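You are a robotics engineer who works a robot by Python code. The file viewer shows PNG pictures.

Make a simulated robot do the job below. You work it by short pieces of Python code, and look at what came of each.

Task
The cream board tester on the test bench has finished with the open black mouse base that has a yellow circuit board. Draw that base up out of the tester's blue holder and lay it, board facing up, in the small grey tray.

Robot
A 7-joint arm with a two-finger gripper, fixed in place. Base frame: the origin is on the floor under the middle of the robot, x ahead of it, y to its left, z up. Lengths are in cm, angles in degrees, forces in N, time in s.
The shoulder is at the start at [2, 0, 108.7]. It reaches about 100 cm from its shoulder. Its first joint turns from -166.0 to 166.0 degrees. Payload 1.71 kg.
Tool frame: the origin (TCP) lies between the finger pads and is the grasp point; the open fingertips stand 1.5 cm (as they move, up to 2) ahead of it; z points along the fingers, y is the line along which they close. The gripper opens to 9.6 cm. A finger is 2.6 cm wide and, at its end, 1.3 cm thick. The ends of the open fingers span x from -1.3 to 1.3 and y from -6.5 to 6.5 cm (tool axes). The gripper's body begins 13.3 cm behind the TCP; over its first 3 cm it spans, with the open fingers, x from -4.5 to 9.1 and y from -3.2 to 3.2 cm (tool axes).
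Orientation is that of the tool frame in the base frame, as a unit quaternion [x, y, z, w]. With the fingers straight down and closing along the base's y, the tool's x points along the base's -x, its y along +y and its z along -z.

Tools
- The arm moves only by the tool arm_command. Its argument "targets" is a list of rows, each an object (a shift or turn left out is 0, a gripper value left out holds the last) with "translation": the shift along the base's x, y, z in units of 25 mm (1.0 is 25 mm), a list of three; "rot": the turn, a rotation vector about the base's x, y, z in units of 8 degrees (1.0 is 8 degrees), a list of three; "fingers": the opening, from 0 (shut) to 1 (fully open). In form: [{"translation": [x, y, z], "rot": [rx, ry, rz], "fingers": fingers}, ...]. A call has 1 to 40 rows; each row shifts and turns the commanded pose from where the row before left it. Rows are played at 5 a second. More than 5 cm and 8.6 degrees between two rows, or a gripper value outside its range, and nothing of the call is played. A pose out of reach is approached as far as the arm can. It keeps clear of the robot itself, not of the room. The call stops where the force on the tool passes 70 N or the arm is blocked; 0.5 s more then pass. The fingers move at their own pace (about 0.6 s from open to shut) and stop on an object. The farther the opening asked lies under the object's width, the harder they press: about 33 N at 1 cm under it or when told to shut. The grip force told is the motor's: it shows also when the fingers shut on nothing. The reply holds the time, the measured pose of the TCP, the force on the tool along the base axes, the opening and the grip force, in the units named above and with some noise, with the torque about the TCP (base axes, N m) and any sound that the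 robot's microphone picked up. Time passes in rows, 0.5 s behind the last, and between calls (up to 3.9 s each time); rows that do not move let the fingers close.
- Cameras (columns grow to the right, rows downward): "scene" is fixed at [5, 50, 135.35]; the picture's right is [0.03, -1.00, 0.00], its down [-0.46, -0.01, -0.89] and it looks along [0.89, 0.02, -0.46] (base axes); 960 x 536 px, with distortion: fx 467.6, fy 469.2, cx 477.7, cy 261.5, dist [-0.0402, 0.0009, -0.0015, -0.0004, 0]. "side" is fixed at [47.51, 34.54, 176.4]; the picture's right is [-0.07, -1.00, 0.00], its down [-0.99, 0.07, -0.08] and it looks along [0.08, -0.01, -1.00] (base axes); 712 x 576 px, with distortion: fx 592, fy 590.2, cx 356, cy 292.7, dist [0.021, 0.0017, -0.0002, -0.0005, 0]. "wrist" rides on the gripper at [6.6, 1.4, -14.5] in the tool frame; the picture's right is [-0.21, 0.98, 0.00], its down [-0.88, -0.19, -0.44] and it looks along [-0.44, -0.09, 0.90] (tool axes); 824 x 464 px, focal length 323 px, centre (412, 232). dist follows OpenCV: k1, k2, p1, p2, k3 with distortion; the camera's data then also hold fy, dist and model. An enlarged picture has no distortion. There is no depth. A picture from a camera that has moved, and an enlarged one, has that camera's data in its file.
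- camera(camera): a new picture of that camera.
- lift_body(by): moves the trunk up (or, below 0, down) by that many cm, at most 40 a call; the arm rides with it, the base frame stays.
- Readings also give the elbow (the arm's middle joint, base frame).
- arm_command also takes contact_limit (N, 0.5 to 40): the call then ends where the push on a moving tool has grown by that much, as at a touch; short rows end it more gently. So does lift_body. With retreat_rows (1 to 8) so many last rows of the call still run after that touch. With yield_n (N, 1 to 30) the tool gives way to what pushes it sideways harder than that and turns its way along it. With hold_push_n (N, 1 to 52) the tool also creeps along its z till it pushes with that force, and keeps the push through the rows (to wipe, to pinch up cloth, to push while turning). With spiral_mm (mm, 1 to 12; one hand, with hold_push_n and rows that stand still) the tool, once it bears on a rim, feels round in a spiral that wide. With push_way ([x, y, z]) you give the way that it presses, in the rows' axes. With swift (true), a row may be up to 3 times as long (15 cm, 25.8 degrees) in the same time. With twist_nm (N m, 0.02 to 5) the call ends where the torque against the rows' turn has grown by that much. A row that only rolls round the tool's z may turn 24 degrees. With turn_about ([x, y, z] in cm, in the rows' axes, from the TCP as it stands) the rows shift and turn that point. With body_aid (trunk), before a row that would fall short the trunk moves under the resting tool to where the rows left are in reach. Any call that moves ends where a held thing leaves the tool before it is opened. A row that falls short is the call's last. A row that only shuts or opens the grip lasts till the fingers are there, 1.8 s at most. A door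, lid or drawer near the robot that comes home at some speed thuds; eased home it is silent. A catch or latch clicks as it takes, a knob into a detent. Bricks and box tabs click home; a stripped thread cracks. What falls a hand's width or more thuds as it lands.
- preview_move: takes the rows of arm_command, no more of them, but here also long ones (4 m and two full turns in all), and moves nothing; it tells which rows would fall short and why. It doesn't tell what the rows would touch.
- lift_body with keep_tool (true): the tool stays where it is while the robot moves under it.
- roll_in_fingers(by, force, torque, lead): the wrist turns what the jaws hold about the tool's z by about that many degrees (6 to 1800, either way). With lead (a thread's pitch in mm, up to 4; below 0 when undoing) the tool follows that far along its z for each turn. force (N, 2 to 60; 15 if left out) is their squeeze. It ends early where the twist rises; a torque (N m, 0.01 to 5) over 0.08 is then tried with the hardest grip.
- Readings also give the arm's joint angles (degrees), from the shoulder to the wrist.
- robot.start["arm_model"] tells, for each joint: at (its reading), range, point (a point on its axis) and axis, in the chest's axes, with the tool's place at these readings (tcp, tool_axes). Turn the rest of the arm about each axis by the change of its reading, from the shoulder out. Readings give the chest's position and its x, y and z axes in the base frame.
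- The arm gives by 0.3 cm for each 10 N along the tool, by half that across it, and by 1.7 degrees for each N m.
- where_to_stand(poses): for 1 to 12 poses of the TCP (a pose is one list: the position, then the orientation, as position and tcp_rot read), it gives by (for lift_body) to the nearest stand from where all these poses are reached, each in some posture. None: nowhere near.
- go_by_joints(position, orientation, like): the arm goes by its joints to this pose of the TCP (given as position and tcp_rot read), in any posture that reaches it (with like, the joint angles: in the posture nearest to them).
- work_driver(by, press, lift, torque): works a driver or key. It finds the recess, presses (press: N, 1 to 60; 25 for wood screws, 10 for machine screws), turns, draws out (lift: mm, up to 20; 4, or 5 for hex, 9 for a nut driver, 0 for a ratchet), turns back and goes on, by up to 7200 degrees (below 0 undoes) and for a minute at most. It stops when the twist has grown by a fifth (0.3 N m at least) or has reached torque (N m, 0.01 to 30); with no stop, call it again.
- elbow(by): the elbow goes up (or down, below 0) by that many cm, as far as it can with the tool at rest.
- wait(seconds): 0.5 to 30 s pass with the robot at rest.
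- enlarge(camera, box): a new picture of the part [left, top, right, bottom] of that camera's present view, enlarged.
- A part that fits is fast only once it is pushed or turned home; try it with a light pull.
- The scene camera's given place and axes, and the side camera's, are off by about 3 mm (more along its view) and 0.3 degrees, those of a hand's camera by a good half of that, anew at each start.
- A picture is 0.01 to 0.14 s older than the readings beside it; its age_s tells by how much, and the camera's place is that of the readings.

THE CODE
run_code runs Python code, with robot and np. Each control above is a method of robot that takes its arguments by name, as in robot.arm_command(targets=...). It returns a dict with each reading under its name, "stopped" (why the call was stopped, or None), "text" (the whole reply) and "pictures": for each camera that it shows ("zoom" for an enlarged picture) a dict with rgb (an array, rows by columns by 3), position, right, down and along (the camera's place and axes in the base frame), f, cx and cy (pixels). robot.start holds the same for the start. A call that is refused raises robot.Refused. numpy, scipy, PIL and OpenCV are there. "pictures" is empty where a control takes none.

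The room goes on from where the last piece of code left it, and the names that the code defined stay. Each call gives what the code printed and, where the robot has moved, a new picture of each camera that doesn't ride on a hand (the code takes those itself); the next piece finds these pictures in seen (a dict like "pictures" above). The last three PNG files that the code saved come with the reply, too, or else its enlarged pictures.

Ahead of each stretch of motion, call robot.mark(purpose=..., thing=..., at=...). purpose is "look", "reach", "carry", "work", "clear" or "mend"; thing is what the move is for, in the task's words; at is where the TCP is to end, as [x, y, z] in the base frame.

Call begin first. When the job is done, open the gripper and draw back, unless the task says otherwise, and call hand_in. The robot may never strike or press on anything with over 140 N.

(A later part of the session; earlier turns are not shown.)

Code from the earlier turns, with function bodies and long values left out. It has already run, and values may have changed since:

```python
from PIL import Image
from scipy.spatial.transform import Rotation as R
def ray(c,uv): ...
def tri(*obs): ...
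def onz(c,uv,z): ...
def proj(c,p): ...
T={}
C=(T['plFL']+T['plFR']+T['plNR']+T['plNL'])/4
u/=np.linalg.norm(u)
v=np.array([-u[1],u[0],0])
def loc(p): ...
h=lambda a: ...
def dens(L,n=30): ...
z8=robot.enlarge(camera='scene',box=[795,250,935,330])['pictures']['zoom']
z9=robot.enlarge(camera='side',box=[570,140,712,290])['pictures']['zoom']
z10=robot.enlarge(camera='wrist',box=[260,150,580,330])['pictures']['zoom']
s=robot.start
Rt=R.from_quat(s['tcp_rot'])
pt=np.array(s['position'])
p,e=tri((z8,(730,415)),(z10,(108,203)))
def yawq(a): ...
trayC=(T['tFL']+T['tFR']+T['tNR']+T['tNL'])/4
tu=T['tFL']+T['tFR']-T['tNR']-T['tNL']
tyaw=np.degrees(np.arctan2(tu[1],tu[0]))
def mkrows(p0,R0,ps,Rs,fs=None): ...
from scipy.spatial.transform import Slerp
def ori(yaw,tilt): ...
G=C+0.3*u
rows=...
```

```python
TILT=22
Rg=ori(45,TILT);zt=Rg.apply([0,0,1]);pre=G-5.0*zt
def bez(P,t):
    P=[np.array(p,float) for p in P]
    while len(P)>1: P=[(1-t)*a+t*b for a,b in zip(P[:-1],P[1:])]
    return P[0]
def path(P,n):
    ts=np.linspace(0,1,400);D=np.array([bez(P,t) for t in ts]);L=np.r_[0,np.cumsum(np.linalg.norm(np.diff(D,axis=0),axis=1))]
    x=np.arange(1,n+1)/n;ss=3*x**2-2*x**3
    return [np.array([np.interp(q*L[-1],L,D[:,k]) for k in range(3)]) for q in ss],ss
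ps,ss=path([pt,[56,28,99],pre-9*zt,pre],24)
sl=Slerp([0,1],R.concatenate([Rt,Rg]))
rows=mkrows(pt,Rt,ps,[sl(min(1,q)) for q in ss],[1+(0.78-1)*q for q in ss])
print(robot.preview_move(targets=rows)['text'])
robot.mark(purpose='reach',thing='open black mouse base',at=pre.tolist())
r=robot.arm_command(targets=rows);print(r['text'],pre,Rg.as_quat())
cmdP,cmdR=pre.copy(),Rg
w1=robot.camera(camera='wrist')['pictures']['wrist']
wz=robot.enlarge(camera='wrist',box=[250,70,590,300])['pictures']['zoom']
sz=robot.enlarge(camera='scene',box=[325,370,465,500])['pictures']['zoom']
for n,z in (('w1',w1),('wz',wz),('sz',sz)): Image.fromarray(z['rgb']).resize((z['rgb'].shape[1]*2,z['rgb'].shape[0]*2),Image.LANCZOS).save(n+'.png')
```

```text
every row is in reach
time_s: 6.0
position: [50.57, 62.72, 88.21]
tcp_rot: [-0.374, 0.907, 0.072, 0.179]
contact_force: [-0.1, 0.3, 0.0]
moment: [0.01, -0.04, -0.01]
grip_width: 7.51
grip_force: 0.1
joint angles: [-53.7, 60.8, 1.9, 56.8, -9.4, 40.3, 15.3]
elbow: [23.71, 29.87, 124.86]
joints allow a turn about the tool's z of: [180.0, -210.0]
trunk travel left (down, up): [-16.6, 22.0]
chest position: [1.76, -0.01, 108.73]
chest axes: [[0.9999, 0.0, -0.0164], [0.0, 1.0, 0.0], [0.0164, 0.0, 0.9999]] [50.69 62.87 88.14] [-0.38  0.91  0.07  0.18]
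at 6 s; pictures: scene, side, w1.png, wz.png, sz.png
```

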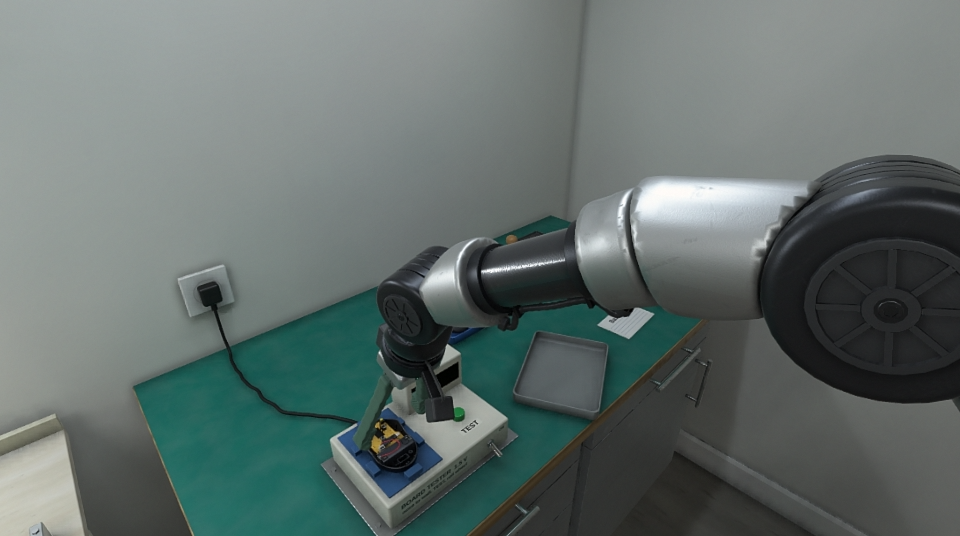

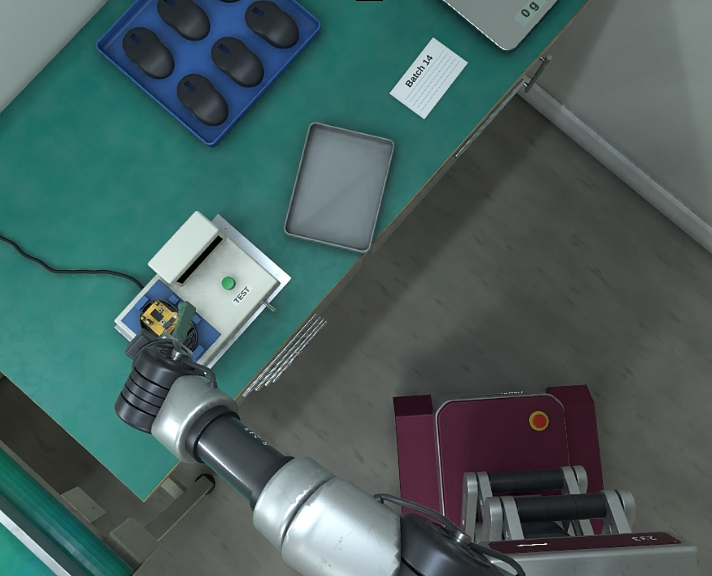

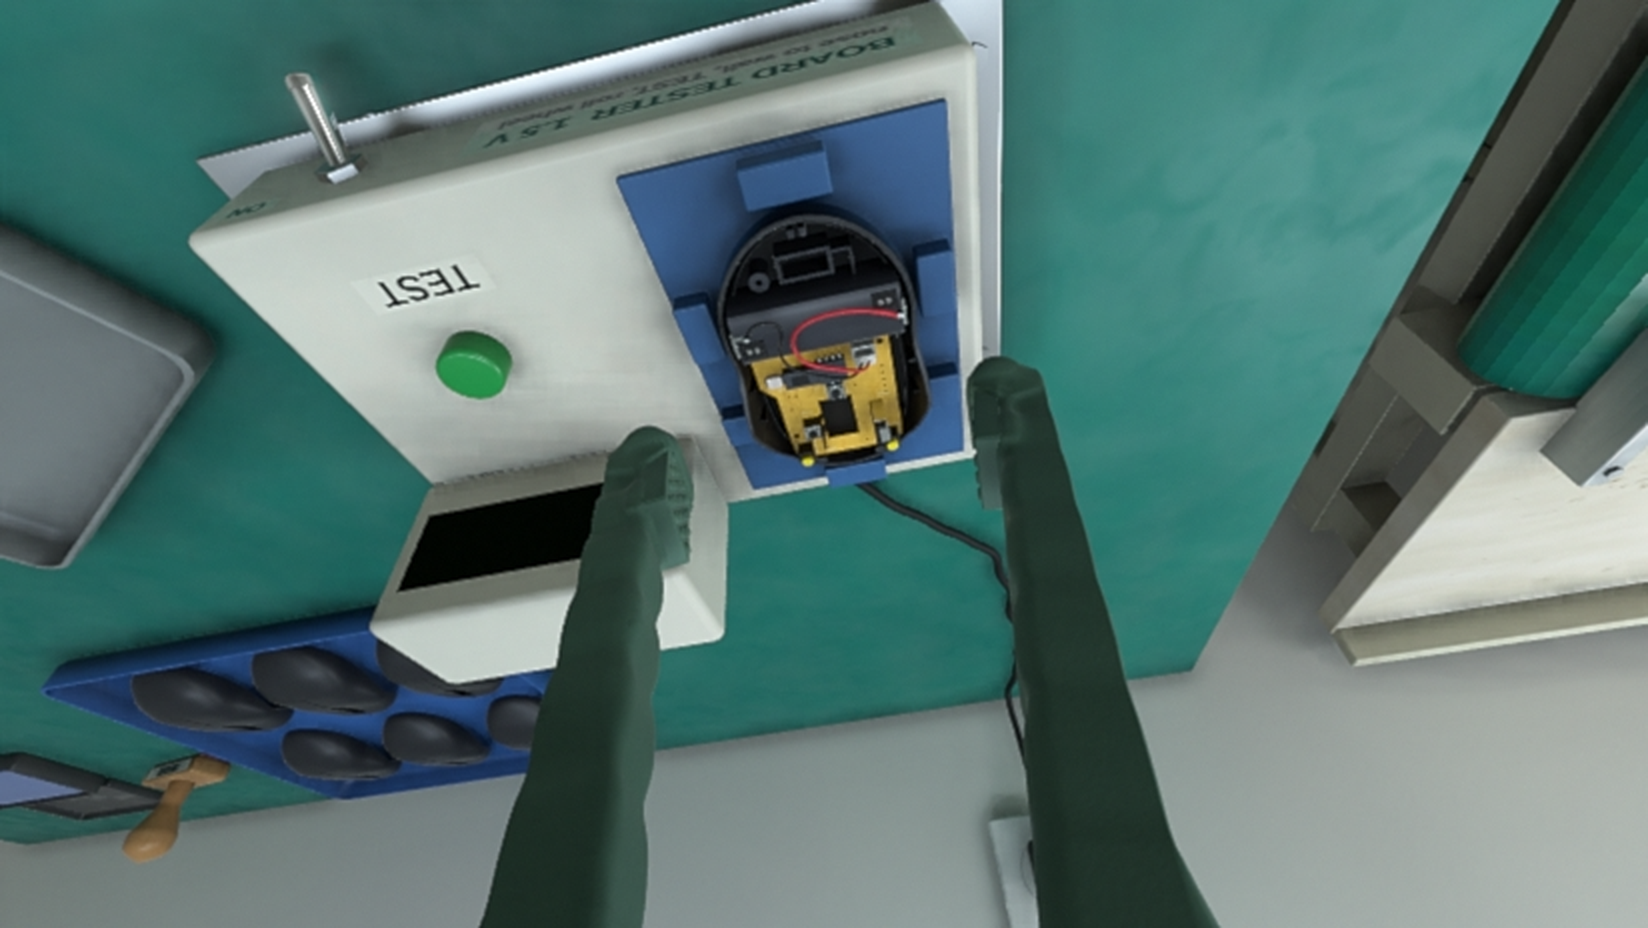

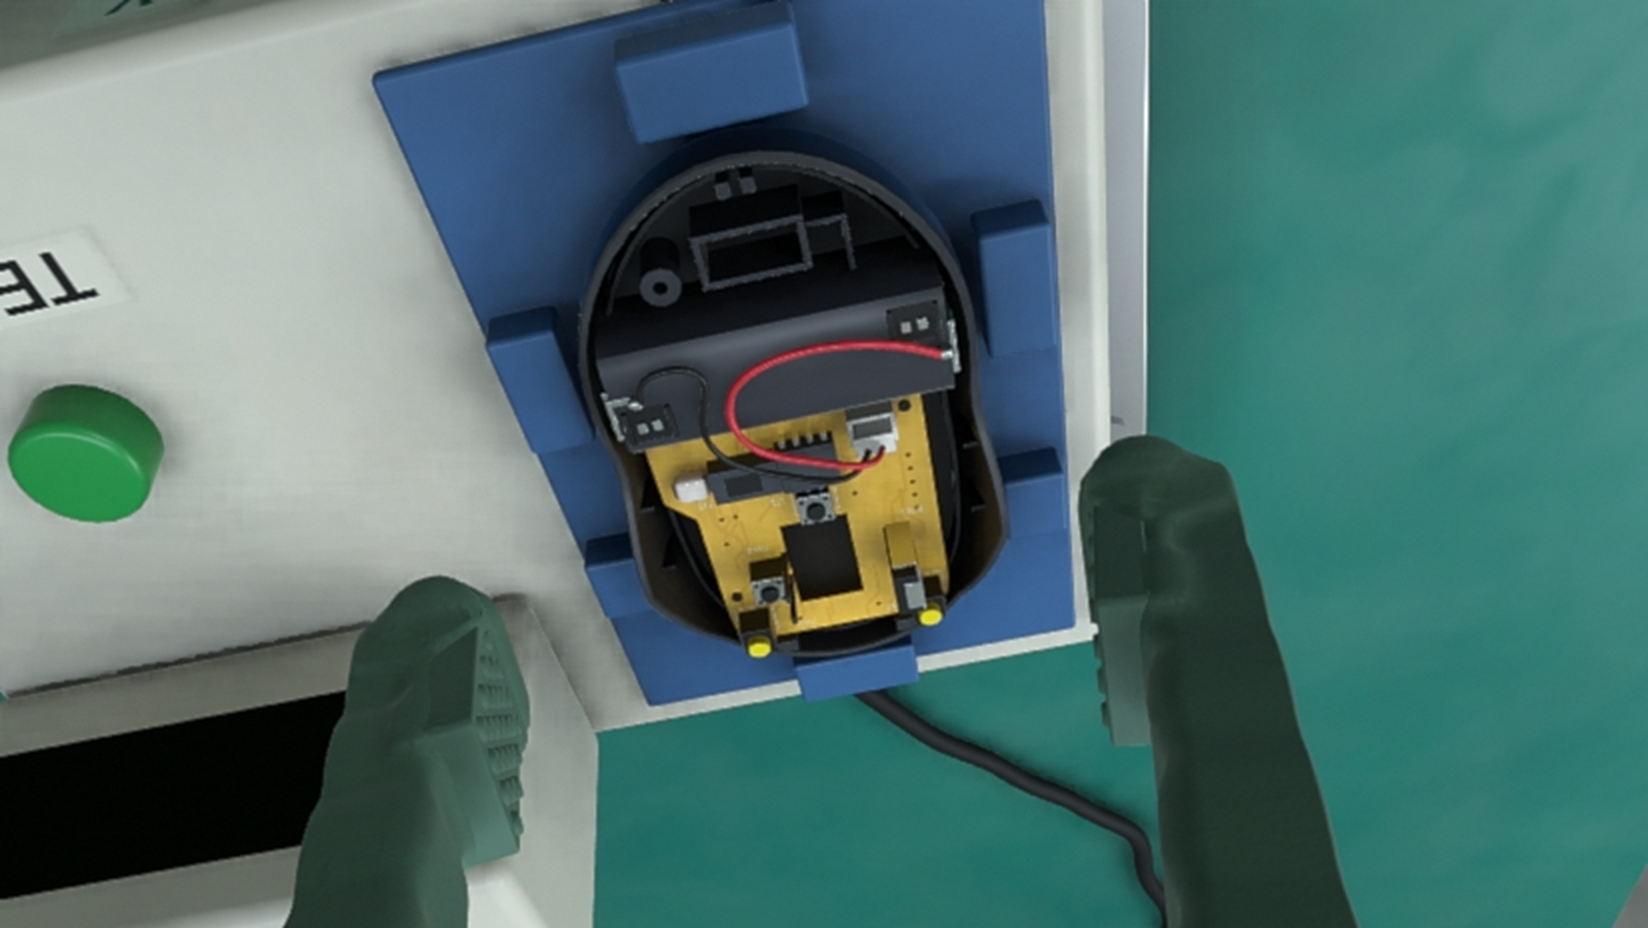

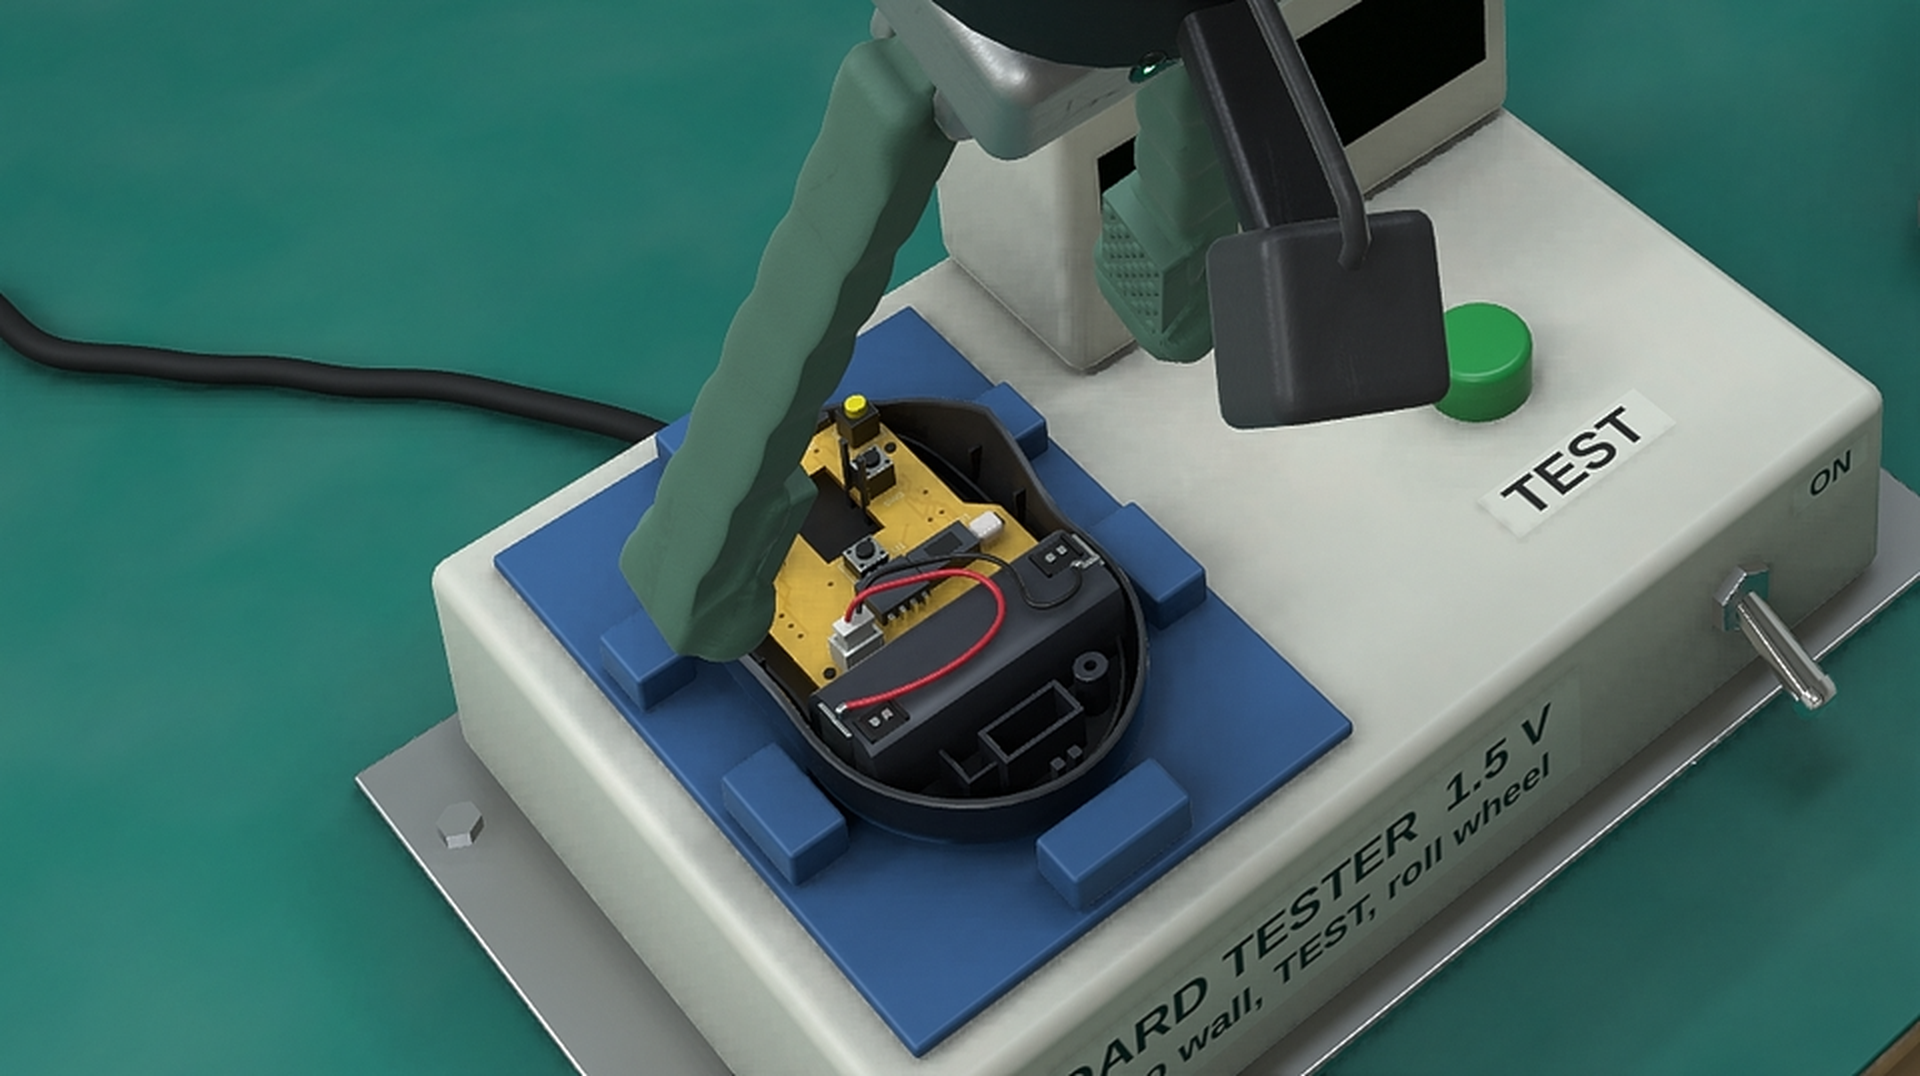

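```python
from scipy.optimize import least_squares
obs=[(w1,h((617,177)),T['plNR']),(w1,h((946,99)),T['plNL']),(wz,h((648,706)),T['plFR']),(wz,h((1075,626)),T['plFL']),(wz,h((759,649)),T['yR']),(wz,h((931,616)),T['yL']),(wz,h((660,288)),T['boss']),(wz,h((816,511)),T['sw1']),(wz,h((769,594)),T['sw2']),(wz,h((81,467)),T['green'])]
for c,uv,p in obs: print(loc(p),loc(onz(c,uv,p[2]))-loc(p))
def adj(c,x):
    Q=R.from_rotvec(x[3:],degrees=True);d=dict(c);d['position']=c['position']+x[:3]
    for k in('right','down','along'): d[k]=Q.apply(c[k])
    return d
f=lambda x:np.concatenate([(proj(adj(c,x),p)-uv)*323/c['f'] for c,uv,p in obs]+[x[3:]/0.4*0.5])
sol=least_squares(f,np.zeros(6));print(sol.x,np.abs(sol.fun).max())
wa=adj(wz,sol.x)
Rn=R.from_quat(r['tcp_rot']);pn=np.array(r['position'])
print('tcp',loc(pn))
for k,(a,b) in {'R topnear':((1163,268),(470,730)),'R botnear':((1163,332),(476,628)),'R topfar':((1103,200),(518,850))}.items():
    p,e=tri((sz,h(a)),(wa,h(b)));print(k,loc(p),Rn.inv().apply(p-pn),e)
tz=robot.enlarge(camera='side',box=[120,285,230,385])['pictures']['zoom']
Image.fromarray(tz['rgb']).resize((1424,1154),Image.LANCZOS).save('tz.png')
```

```text
[-6.78 -4.43 81.23] [0.4  0.02 0.  ]
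[-6.74  4.43 81.23] [0.38 0.12 0.  ]
[ 6.75 -4.47 81.2 ] [ 0.72 -0.08  0.  ]
[ 6.78  4.47 81.08] [0.82 0.13 0.  ]
[ 4.01 -1.58 82.68] [ 0.72 -0.02  0.  ]
[ 4.    1.65 82.71] [0.68 0.02 0.  ]
[-3.51 -1.39 82.36] [0.53 0.01 0.  ]
[ 1.3   0.01 82.36] [0.59 0.03 0.  ]
[ 2.78 -1.13 82.59] [ 0.65 -0.    0.  ]
[ -2.23 -11.38  82.13] [0.31 0.11 0.  ]
[-0.22  0.04 -0.13 -1.08 -0.1   0.03] 1.355964375292401
tcp [-1.76 -0.02 88.21]
R topnear [-3.97 -3.13 90.6 ] [ 1.13 -3.13 -3.03] [0.0, 0.0]
R botnear [-2.92 -3.74 88.04] [ 1.12 -3.73 -0.26] [0.02, 0.02]
R topfar [-2.31 -3.18 90.93] [-0.53 -3.18 -2.71] [0.02, 0.02]
at 6 s; pictures: tz.png
```

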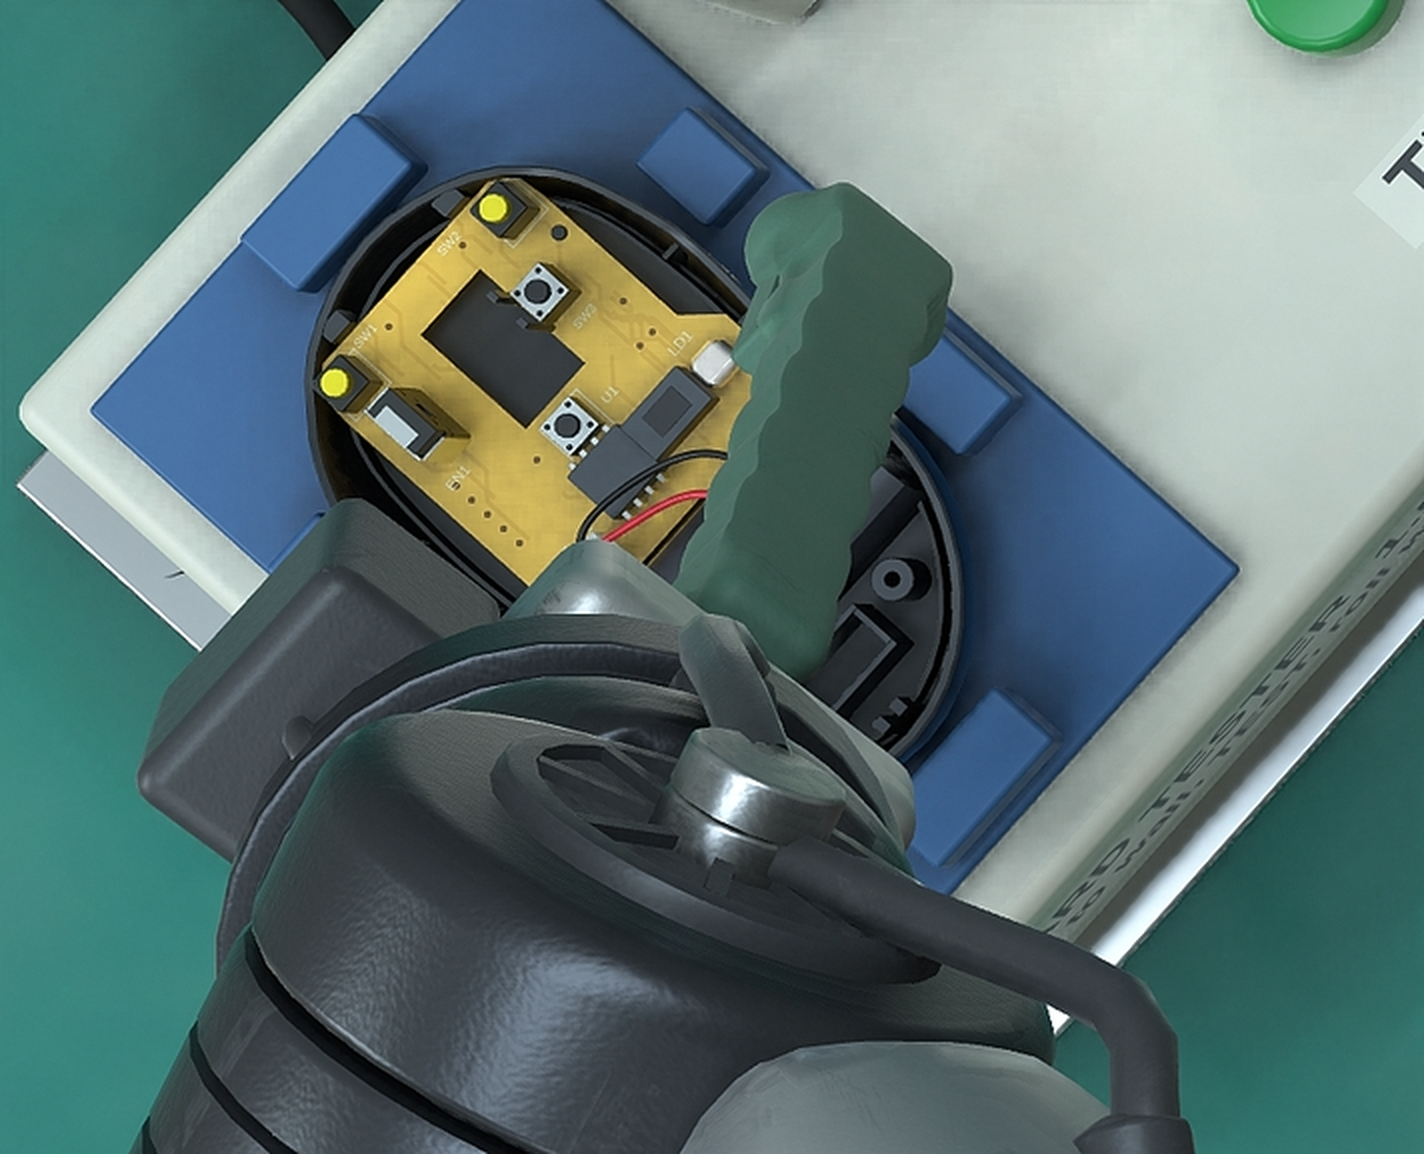

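```python
p,e=tri((tz,h((951,268))),(wa,h((362,628))));print('R outer near',loc(p),Rn.inv().apply(p-pn),e)
p,e=tri((sz,h((683,645))),(wa,h((1225,468))));print('L outer near',loc(p),Rn.inv().apply(p-pn),e)
p,e=tri((sz,h((722,612))),(wa,h((1145,497))));print('L ball',loc(p),Rn.inv().apply(p-pn),e)
p,e=tri((sz,h((1180,322))),(wa,h((440,630))));print('R ball',loc(p),Rn.inv().apply(p-pn),e)
p,e=tri((sz,h((1103,200))),(tz,h((733,358))));print('R topfar',loc(p),Rn.inv().apply(p-pn),e)
print('px/cm',2*sz['f']/((pn-sz['position'])@sz['along']),2*wa['f']/((pn-wa['position'])@wa['along']))
# silhouette of the left tip laid in the plane y_tool=4.5
for cam,uvs,yy in ((sz,[(620,566),(683,652),(720,661),(750,650),(768,630)],4.6),(sz,[(1095,262),(1100,285),(1140,345),(1180,362),(1205,352)],-4.4),(tz,[(744,245),(765,210),(838,183),(951,266),(940,335),(915,366)],-4.6)):
    for uv in uvs:
        o,d=ray(cam,h(uv));o=Rn.inv().apply(o-pn);d=Rn.inv().apply(d);print(uv,o+d*(yy-o[1])/d[1])
```

```text
R outer near [-2.33 -5.67 87.04] [ 0.95 -5.66  0.89] [0.03, 0.03]
L outer near [-2.44  5.32 87.24] [1.01 5.33 0.62] [0.04, 0.04]
L ball [-2.05  4.43 87.01] [0.73 4.44 0.99] [0.01, 0.01]
R ball [-2.29 -4.54 87.29] [ 0.82 -4.53  0.67] [0.04, 0.04]
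R topfar [-1.84 -3.49 90.38] [-0.76 -3.48 -2.03] [0.02, 0.02]
px/cm 60.4916795294802 81.8959697203752
(620, 566) [-1.72  4.6   3.63]
(683, 652) [0.21 4.6  3.29]
(720, 661) [1.1  4.6  1.92]
(750, 650) [1.71 4.6  0.35]
(768, 630) [ 1.99  4.6  -0.91]
(1095, 262) [-1.26 -4.4   1.78]
(1100, 285) [-1.   -4.4   2.18]
(1140, 345) [ 0.27 -4.4   2.33]
(1180, 362) [ 1.21 -4.4   1.43]
(1205, 352) [ 1.63 -4.4   0.39]
(744, 245) [-1.52 -4.6  -1.51]
(765, 210) [-1.18 -4.6   1.93]
(838, 183) [ 0.13 -4.6   8.25]
(951, 266) [ 2.19 -4.6   8.9 ]
(940, 335) [ 1.79 -4.6   3.01]
(915, 366) [ 1.26 -4.6  -0.49]
at 6 s; pictures: none, as the robot has not moved
```

```python
print(robot.camera(camera='wrist')['text'])
G=C+0.6*u+0.08*v;G[2]=83.3
ps,ss=path([cmdP,cmdP+2.5*zt+0.4*u,G+[0,0,1.2],G],11)
rows=mkrows(cmdP,cmdR,ps,[Rg]*len(ps))
robot.mark(purpose='reach',thing='open black mouse base',at=G.tolist())
r=robot.arm_command(targets=rows,contact_limit=4);print(r['text'],r['stopped'],loc(np.array(r['position'])))
cmdP=G.copy()
def look():
    global wz,sz,tz
    wz=robot.enlarge(camera='wrist',box=[250,70,590,300])['pictures']['zoom']
    sz=robot.enlarge(camera='scene',box=[325,380,465,500])['pictures']['zoom']
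    tz=robot.enlarge(camera='side',box=[110,280,220,380])['pictures']['zoom']
    for n,z in (('tz',tz),('wz',wz),('sz',sz)): Image.fromarray(z['rgb']).resize((z['rgb'].shape[1]*2,z['rgb'].shape[0]*2),Image.LANCZOS).save(n+'.png')
look()
```

```text
taken
time_s: 8.9
position: [52.11, 64.58, 83.4]
tcp_rot: [-0.374, 0.907, 0.072, 0.178]
contact_force: [-0.4, -0.1, 0.3]
moment: [0.01, 0.02, -0.01]
grip_width: 7.51
grip_force: 0.0
joint angles: [-53.6, 69.2, 2.1, 46.9, -9.3, 41.8, 14.6]
elbow: [25.07, 31.56, 119.41]
joints allow a turn about the tool's z of: [180.0, -200.0]
trunk travel left (down, up): [-16.6, 22.0]
chest position: [1.79, 0.01, 108.73]
chest axes: [[0.9999, 0.0, -0.0167], [0.0, 1.0, -0.0002], [0.0167, 0.0002, 0.9999]] None [ 0.64  0.21 83.4 ]
at 9 s; pictures: scene, side, tz.png, wz.png, sz.png
```

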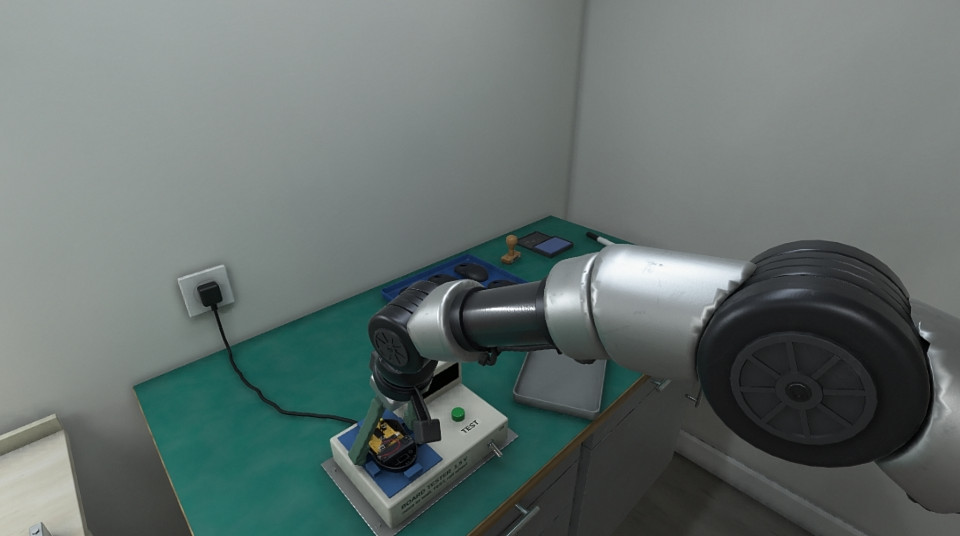

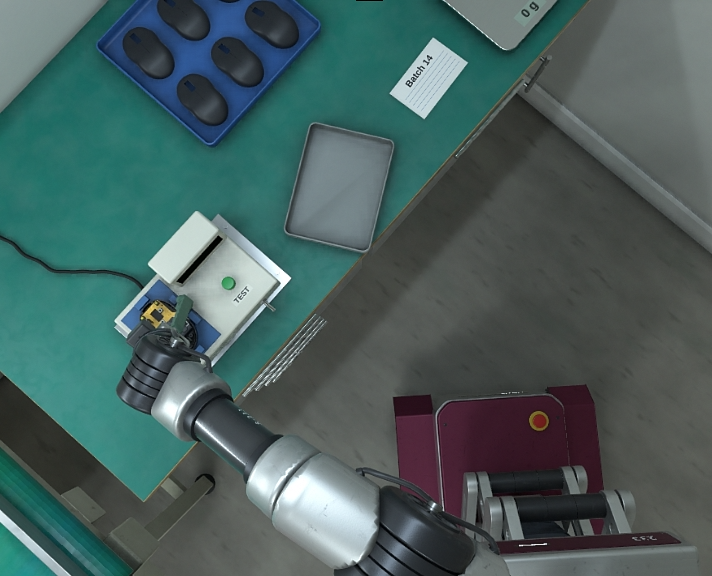

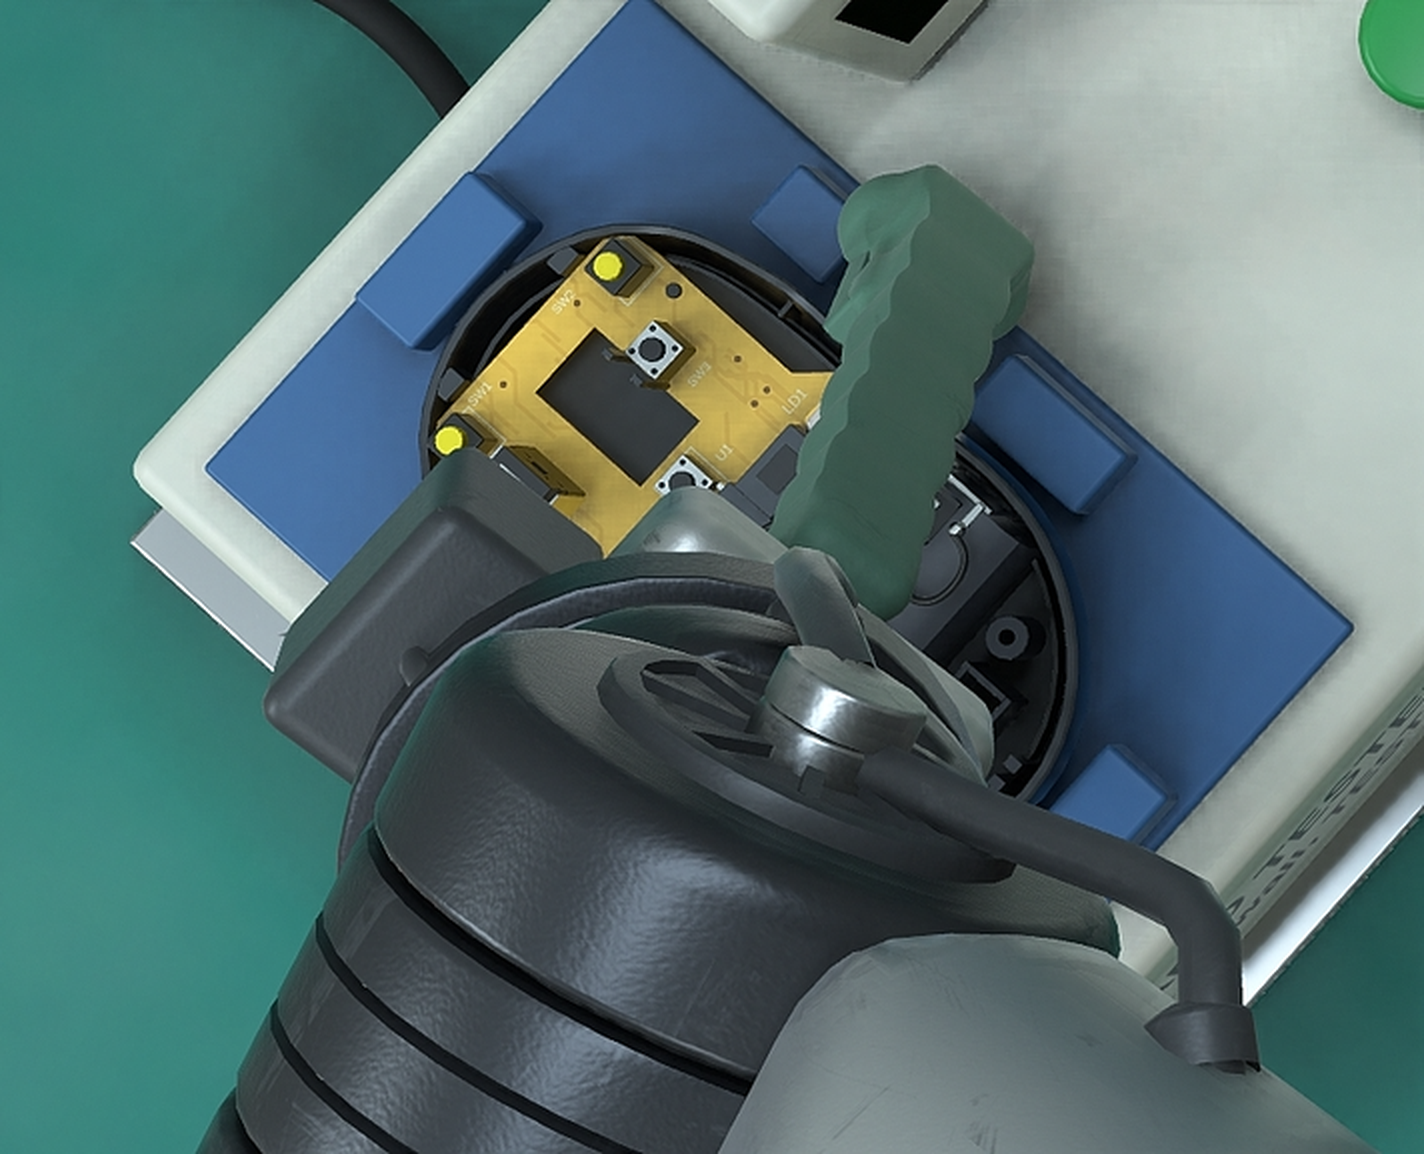

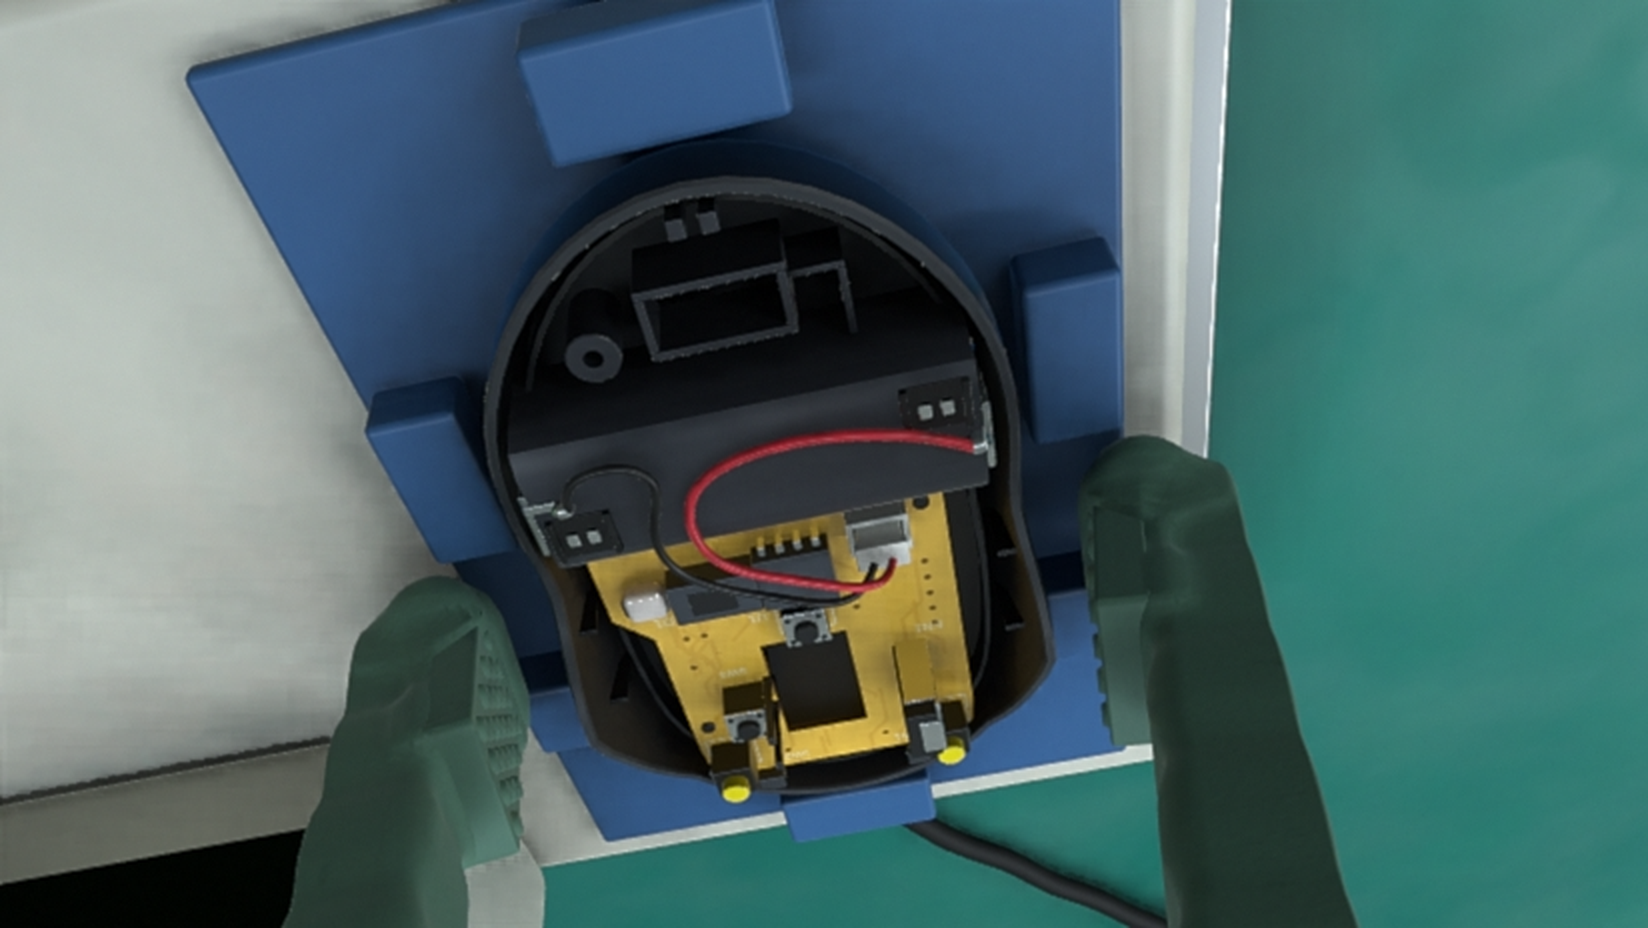

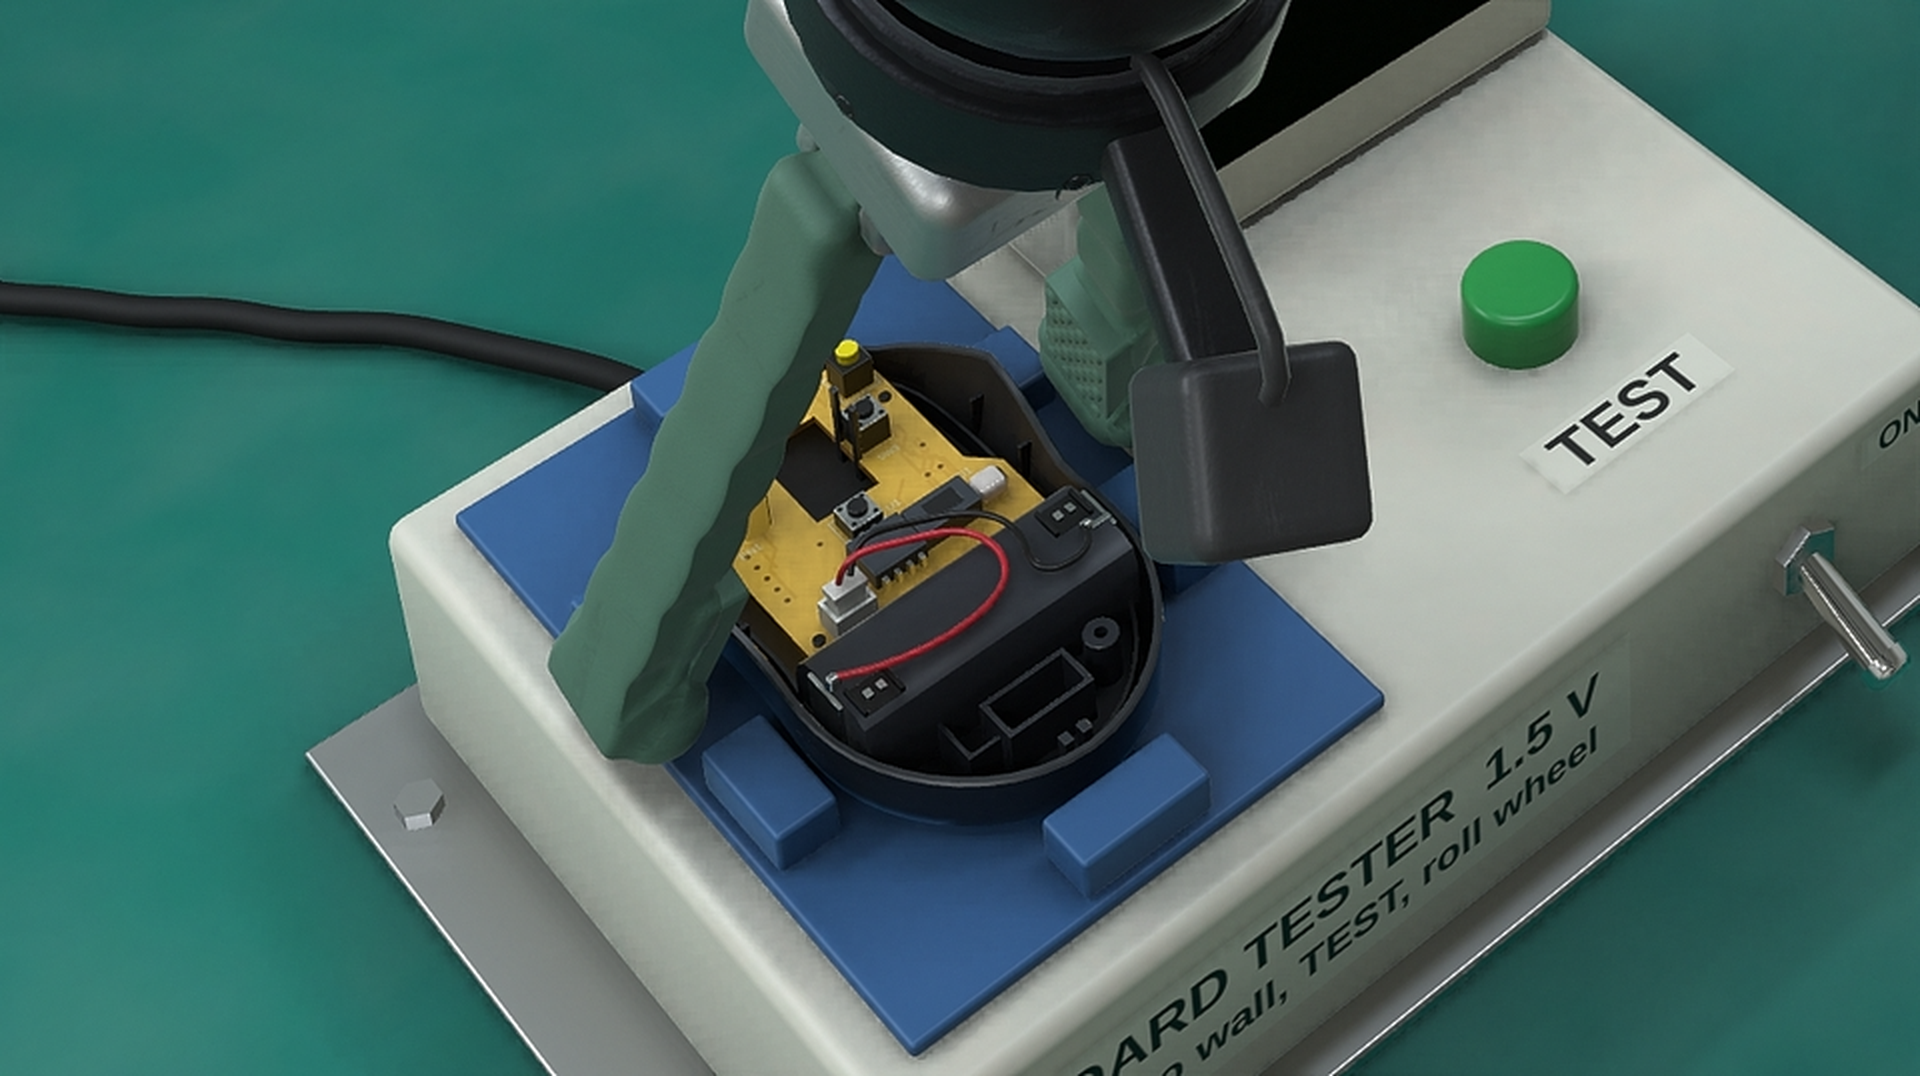

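```python
G2=cmdP-0.1*u-0.06*v
robot.mark(purpose='reach',thing='open black mouse base',at=G2.tolist())
rows=mkrows(cmdP,cmdR,[G2]*3,[Rg]*3,[0.66,0.54,0.54])
r=robot.arm_command(targets=rows);print(r['text'],r['stopped'],loc(np.array(r['position'])))
cmdP=G2.copy();rg=r
look();wzg=wz
```

```text
time_s: 9.7
position: [52.02, 64.35, 83.38]
tcp_rot: [-0.375, 0.907, 0.072, 0.176]
contact_force: [-0.4, -0.1, 0.4]
mean force: [-0.05, 0.02, 0.58]
moment: [-0.03, 0.0, 0.01]
grip_width: 6.13
grip_force: 26.5
joint angles: [-53.5, 68.9, 2.1, 47.7, -9.3, 41.4, 14.7]
elbow: [24.88, 31.51, 119.73]
joints allow a turn about the tool's z of: [180.0, -200.0]
trunk travel left (down, up): [-16.6, 22.0]
chest position: [1.78, -0.0, 108.73]
chest axes: [[0.9999, 0.0, -0.0166], [0.0, 1.0, -0.0001], [0.0166, 0.0001, 0.9999]] None [ 0.42  0.11 83.38]
at 10 s; pictures: scene, side, tz.png, wz.png, sz.png
```

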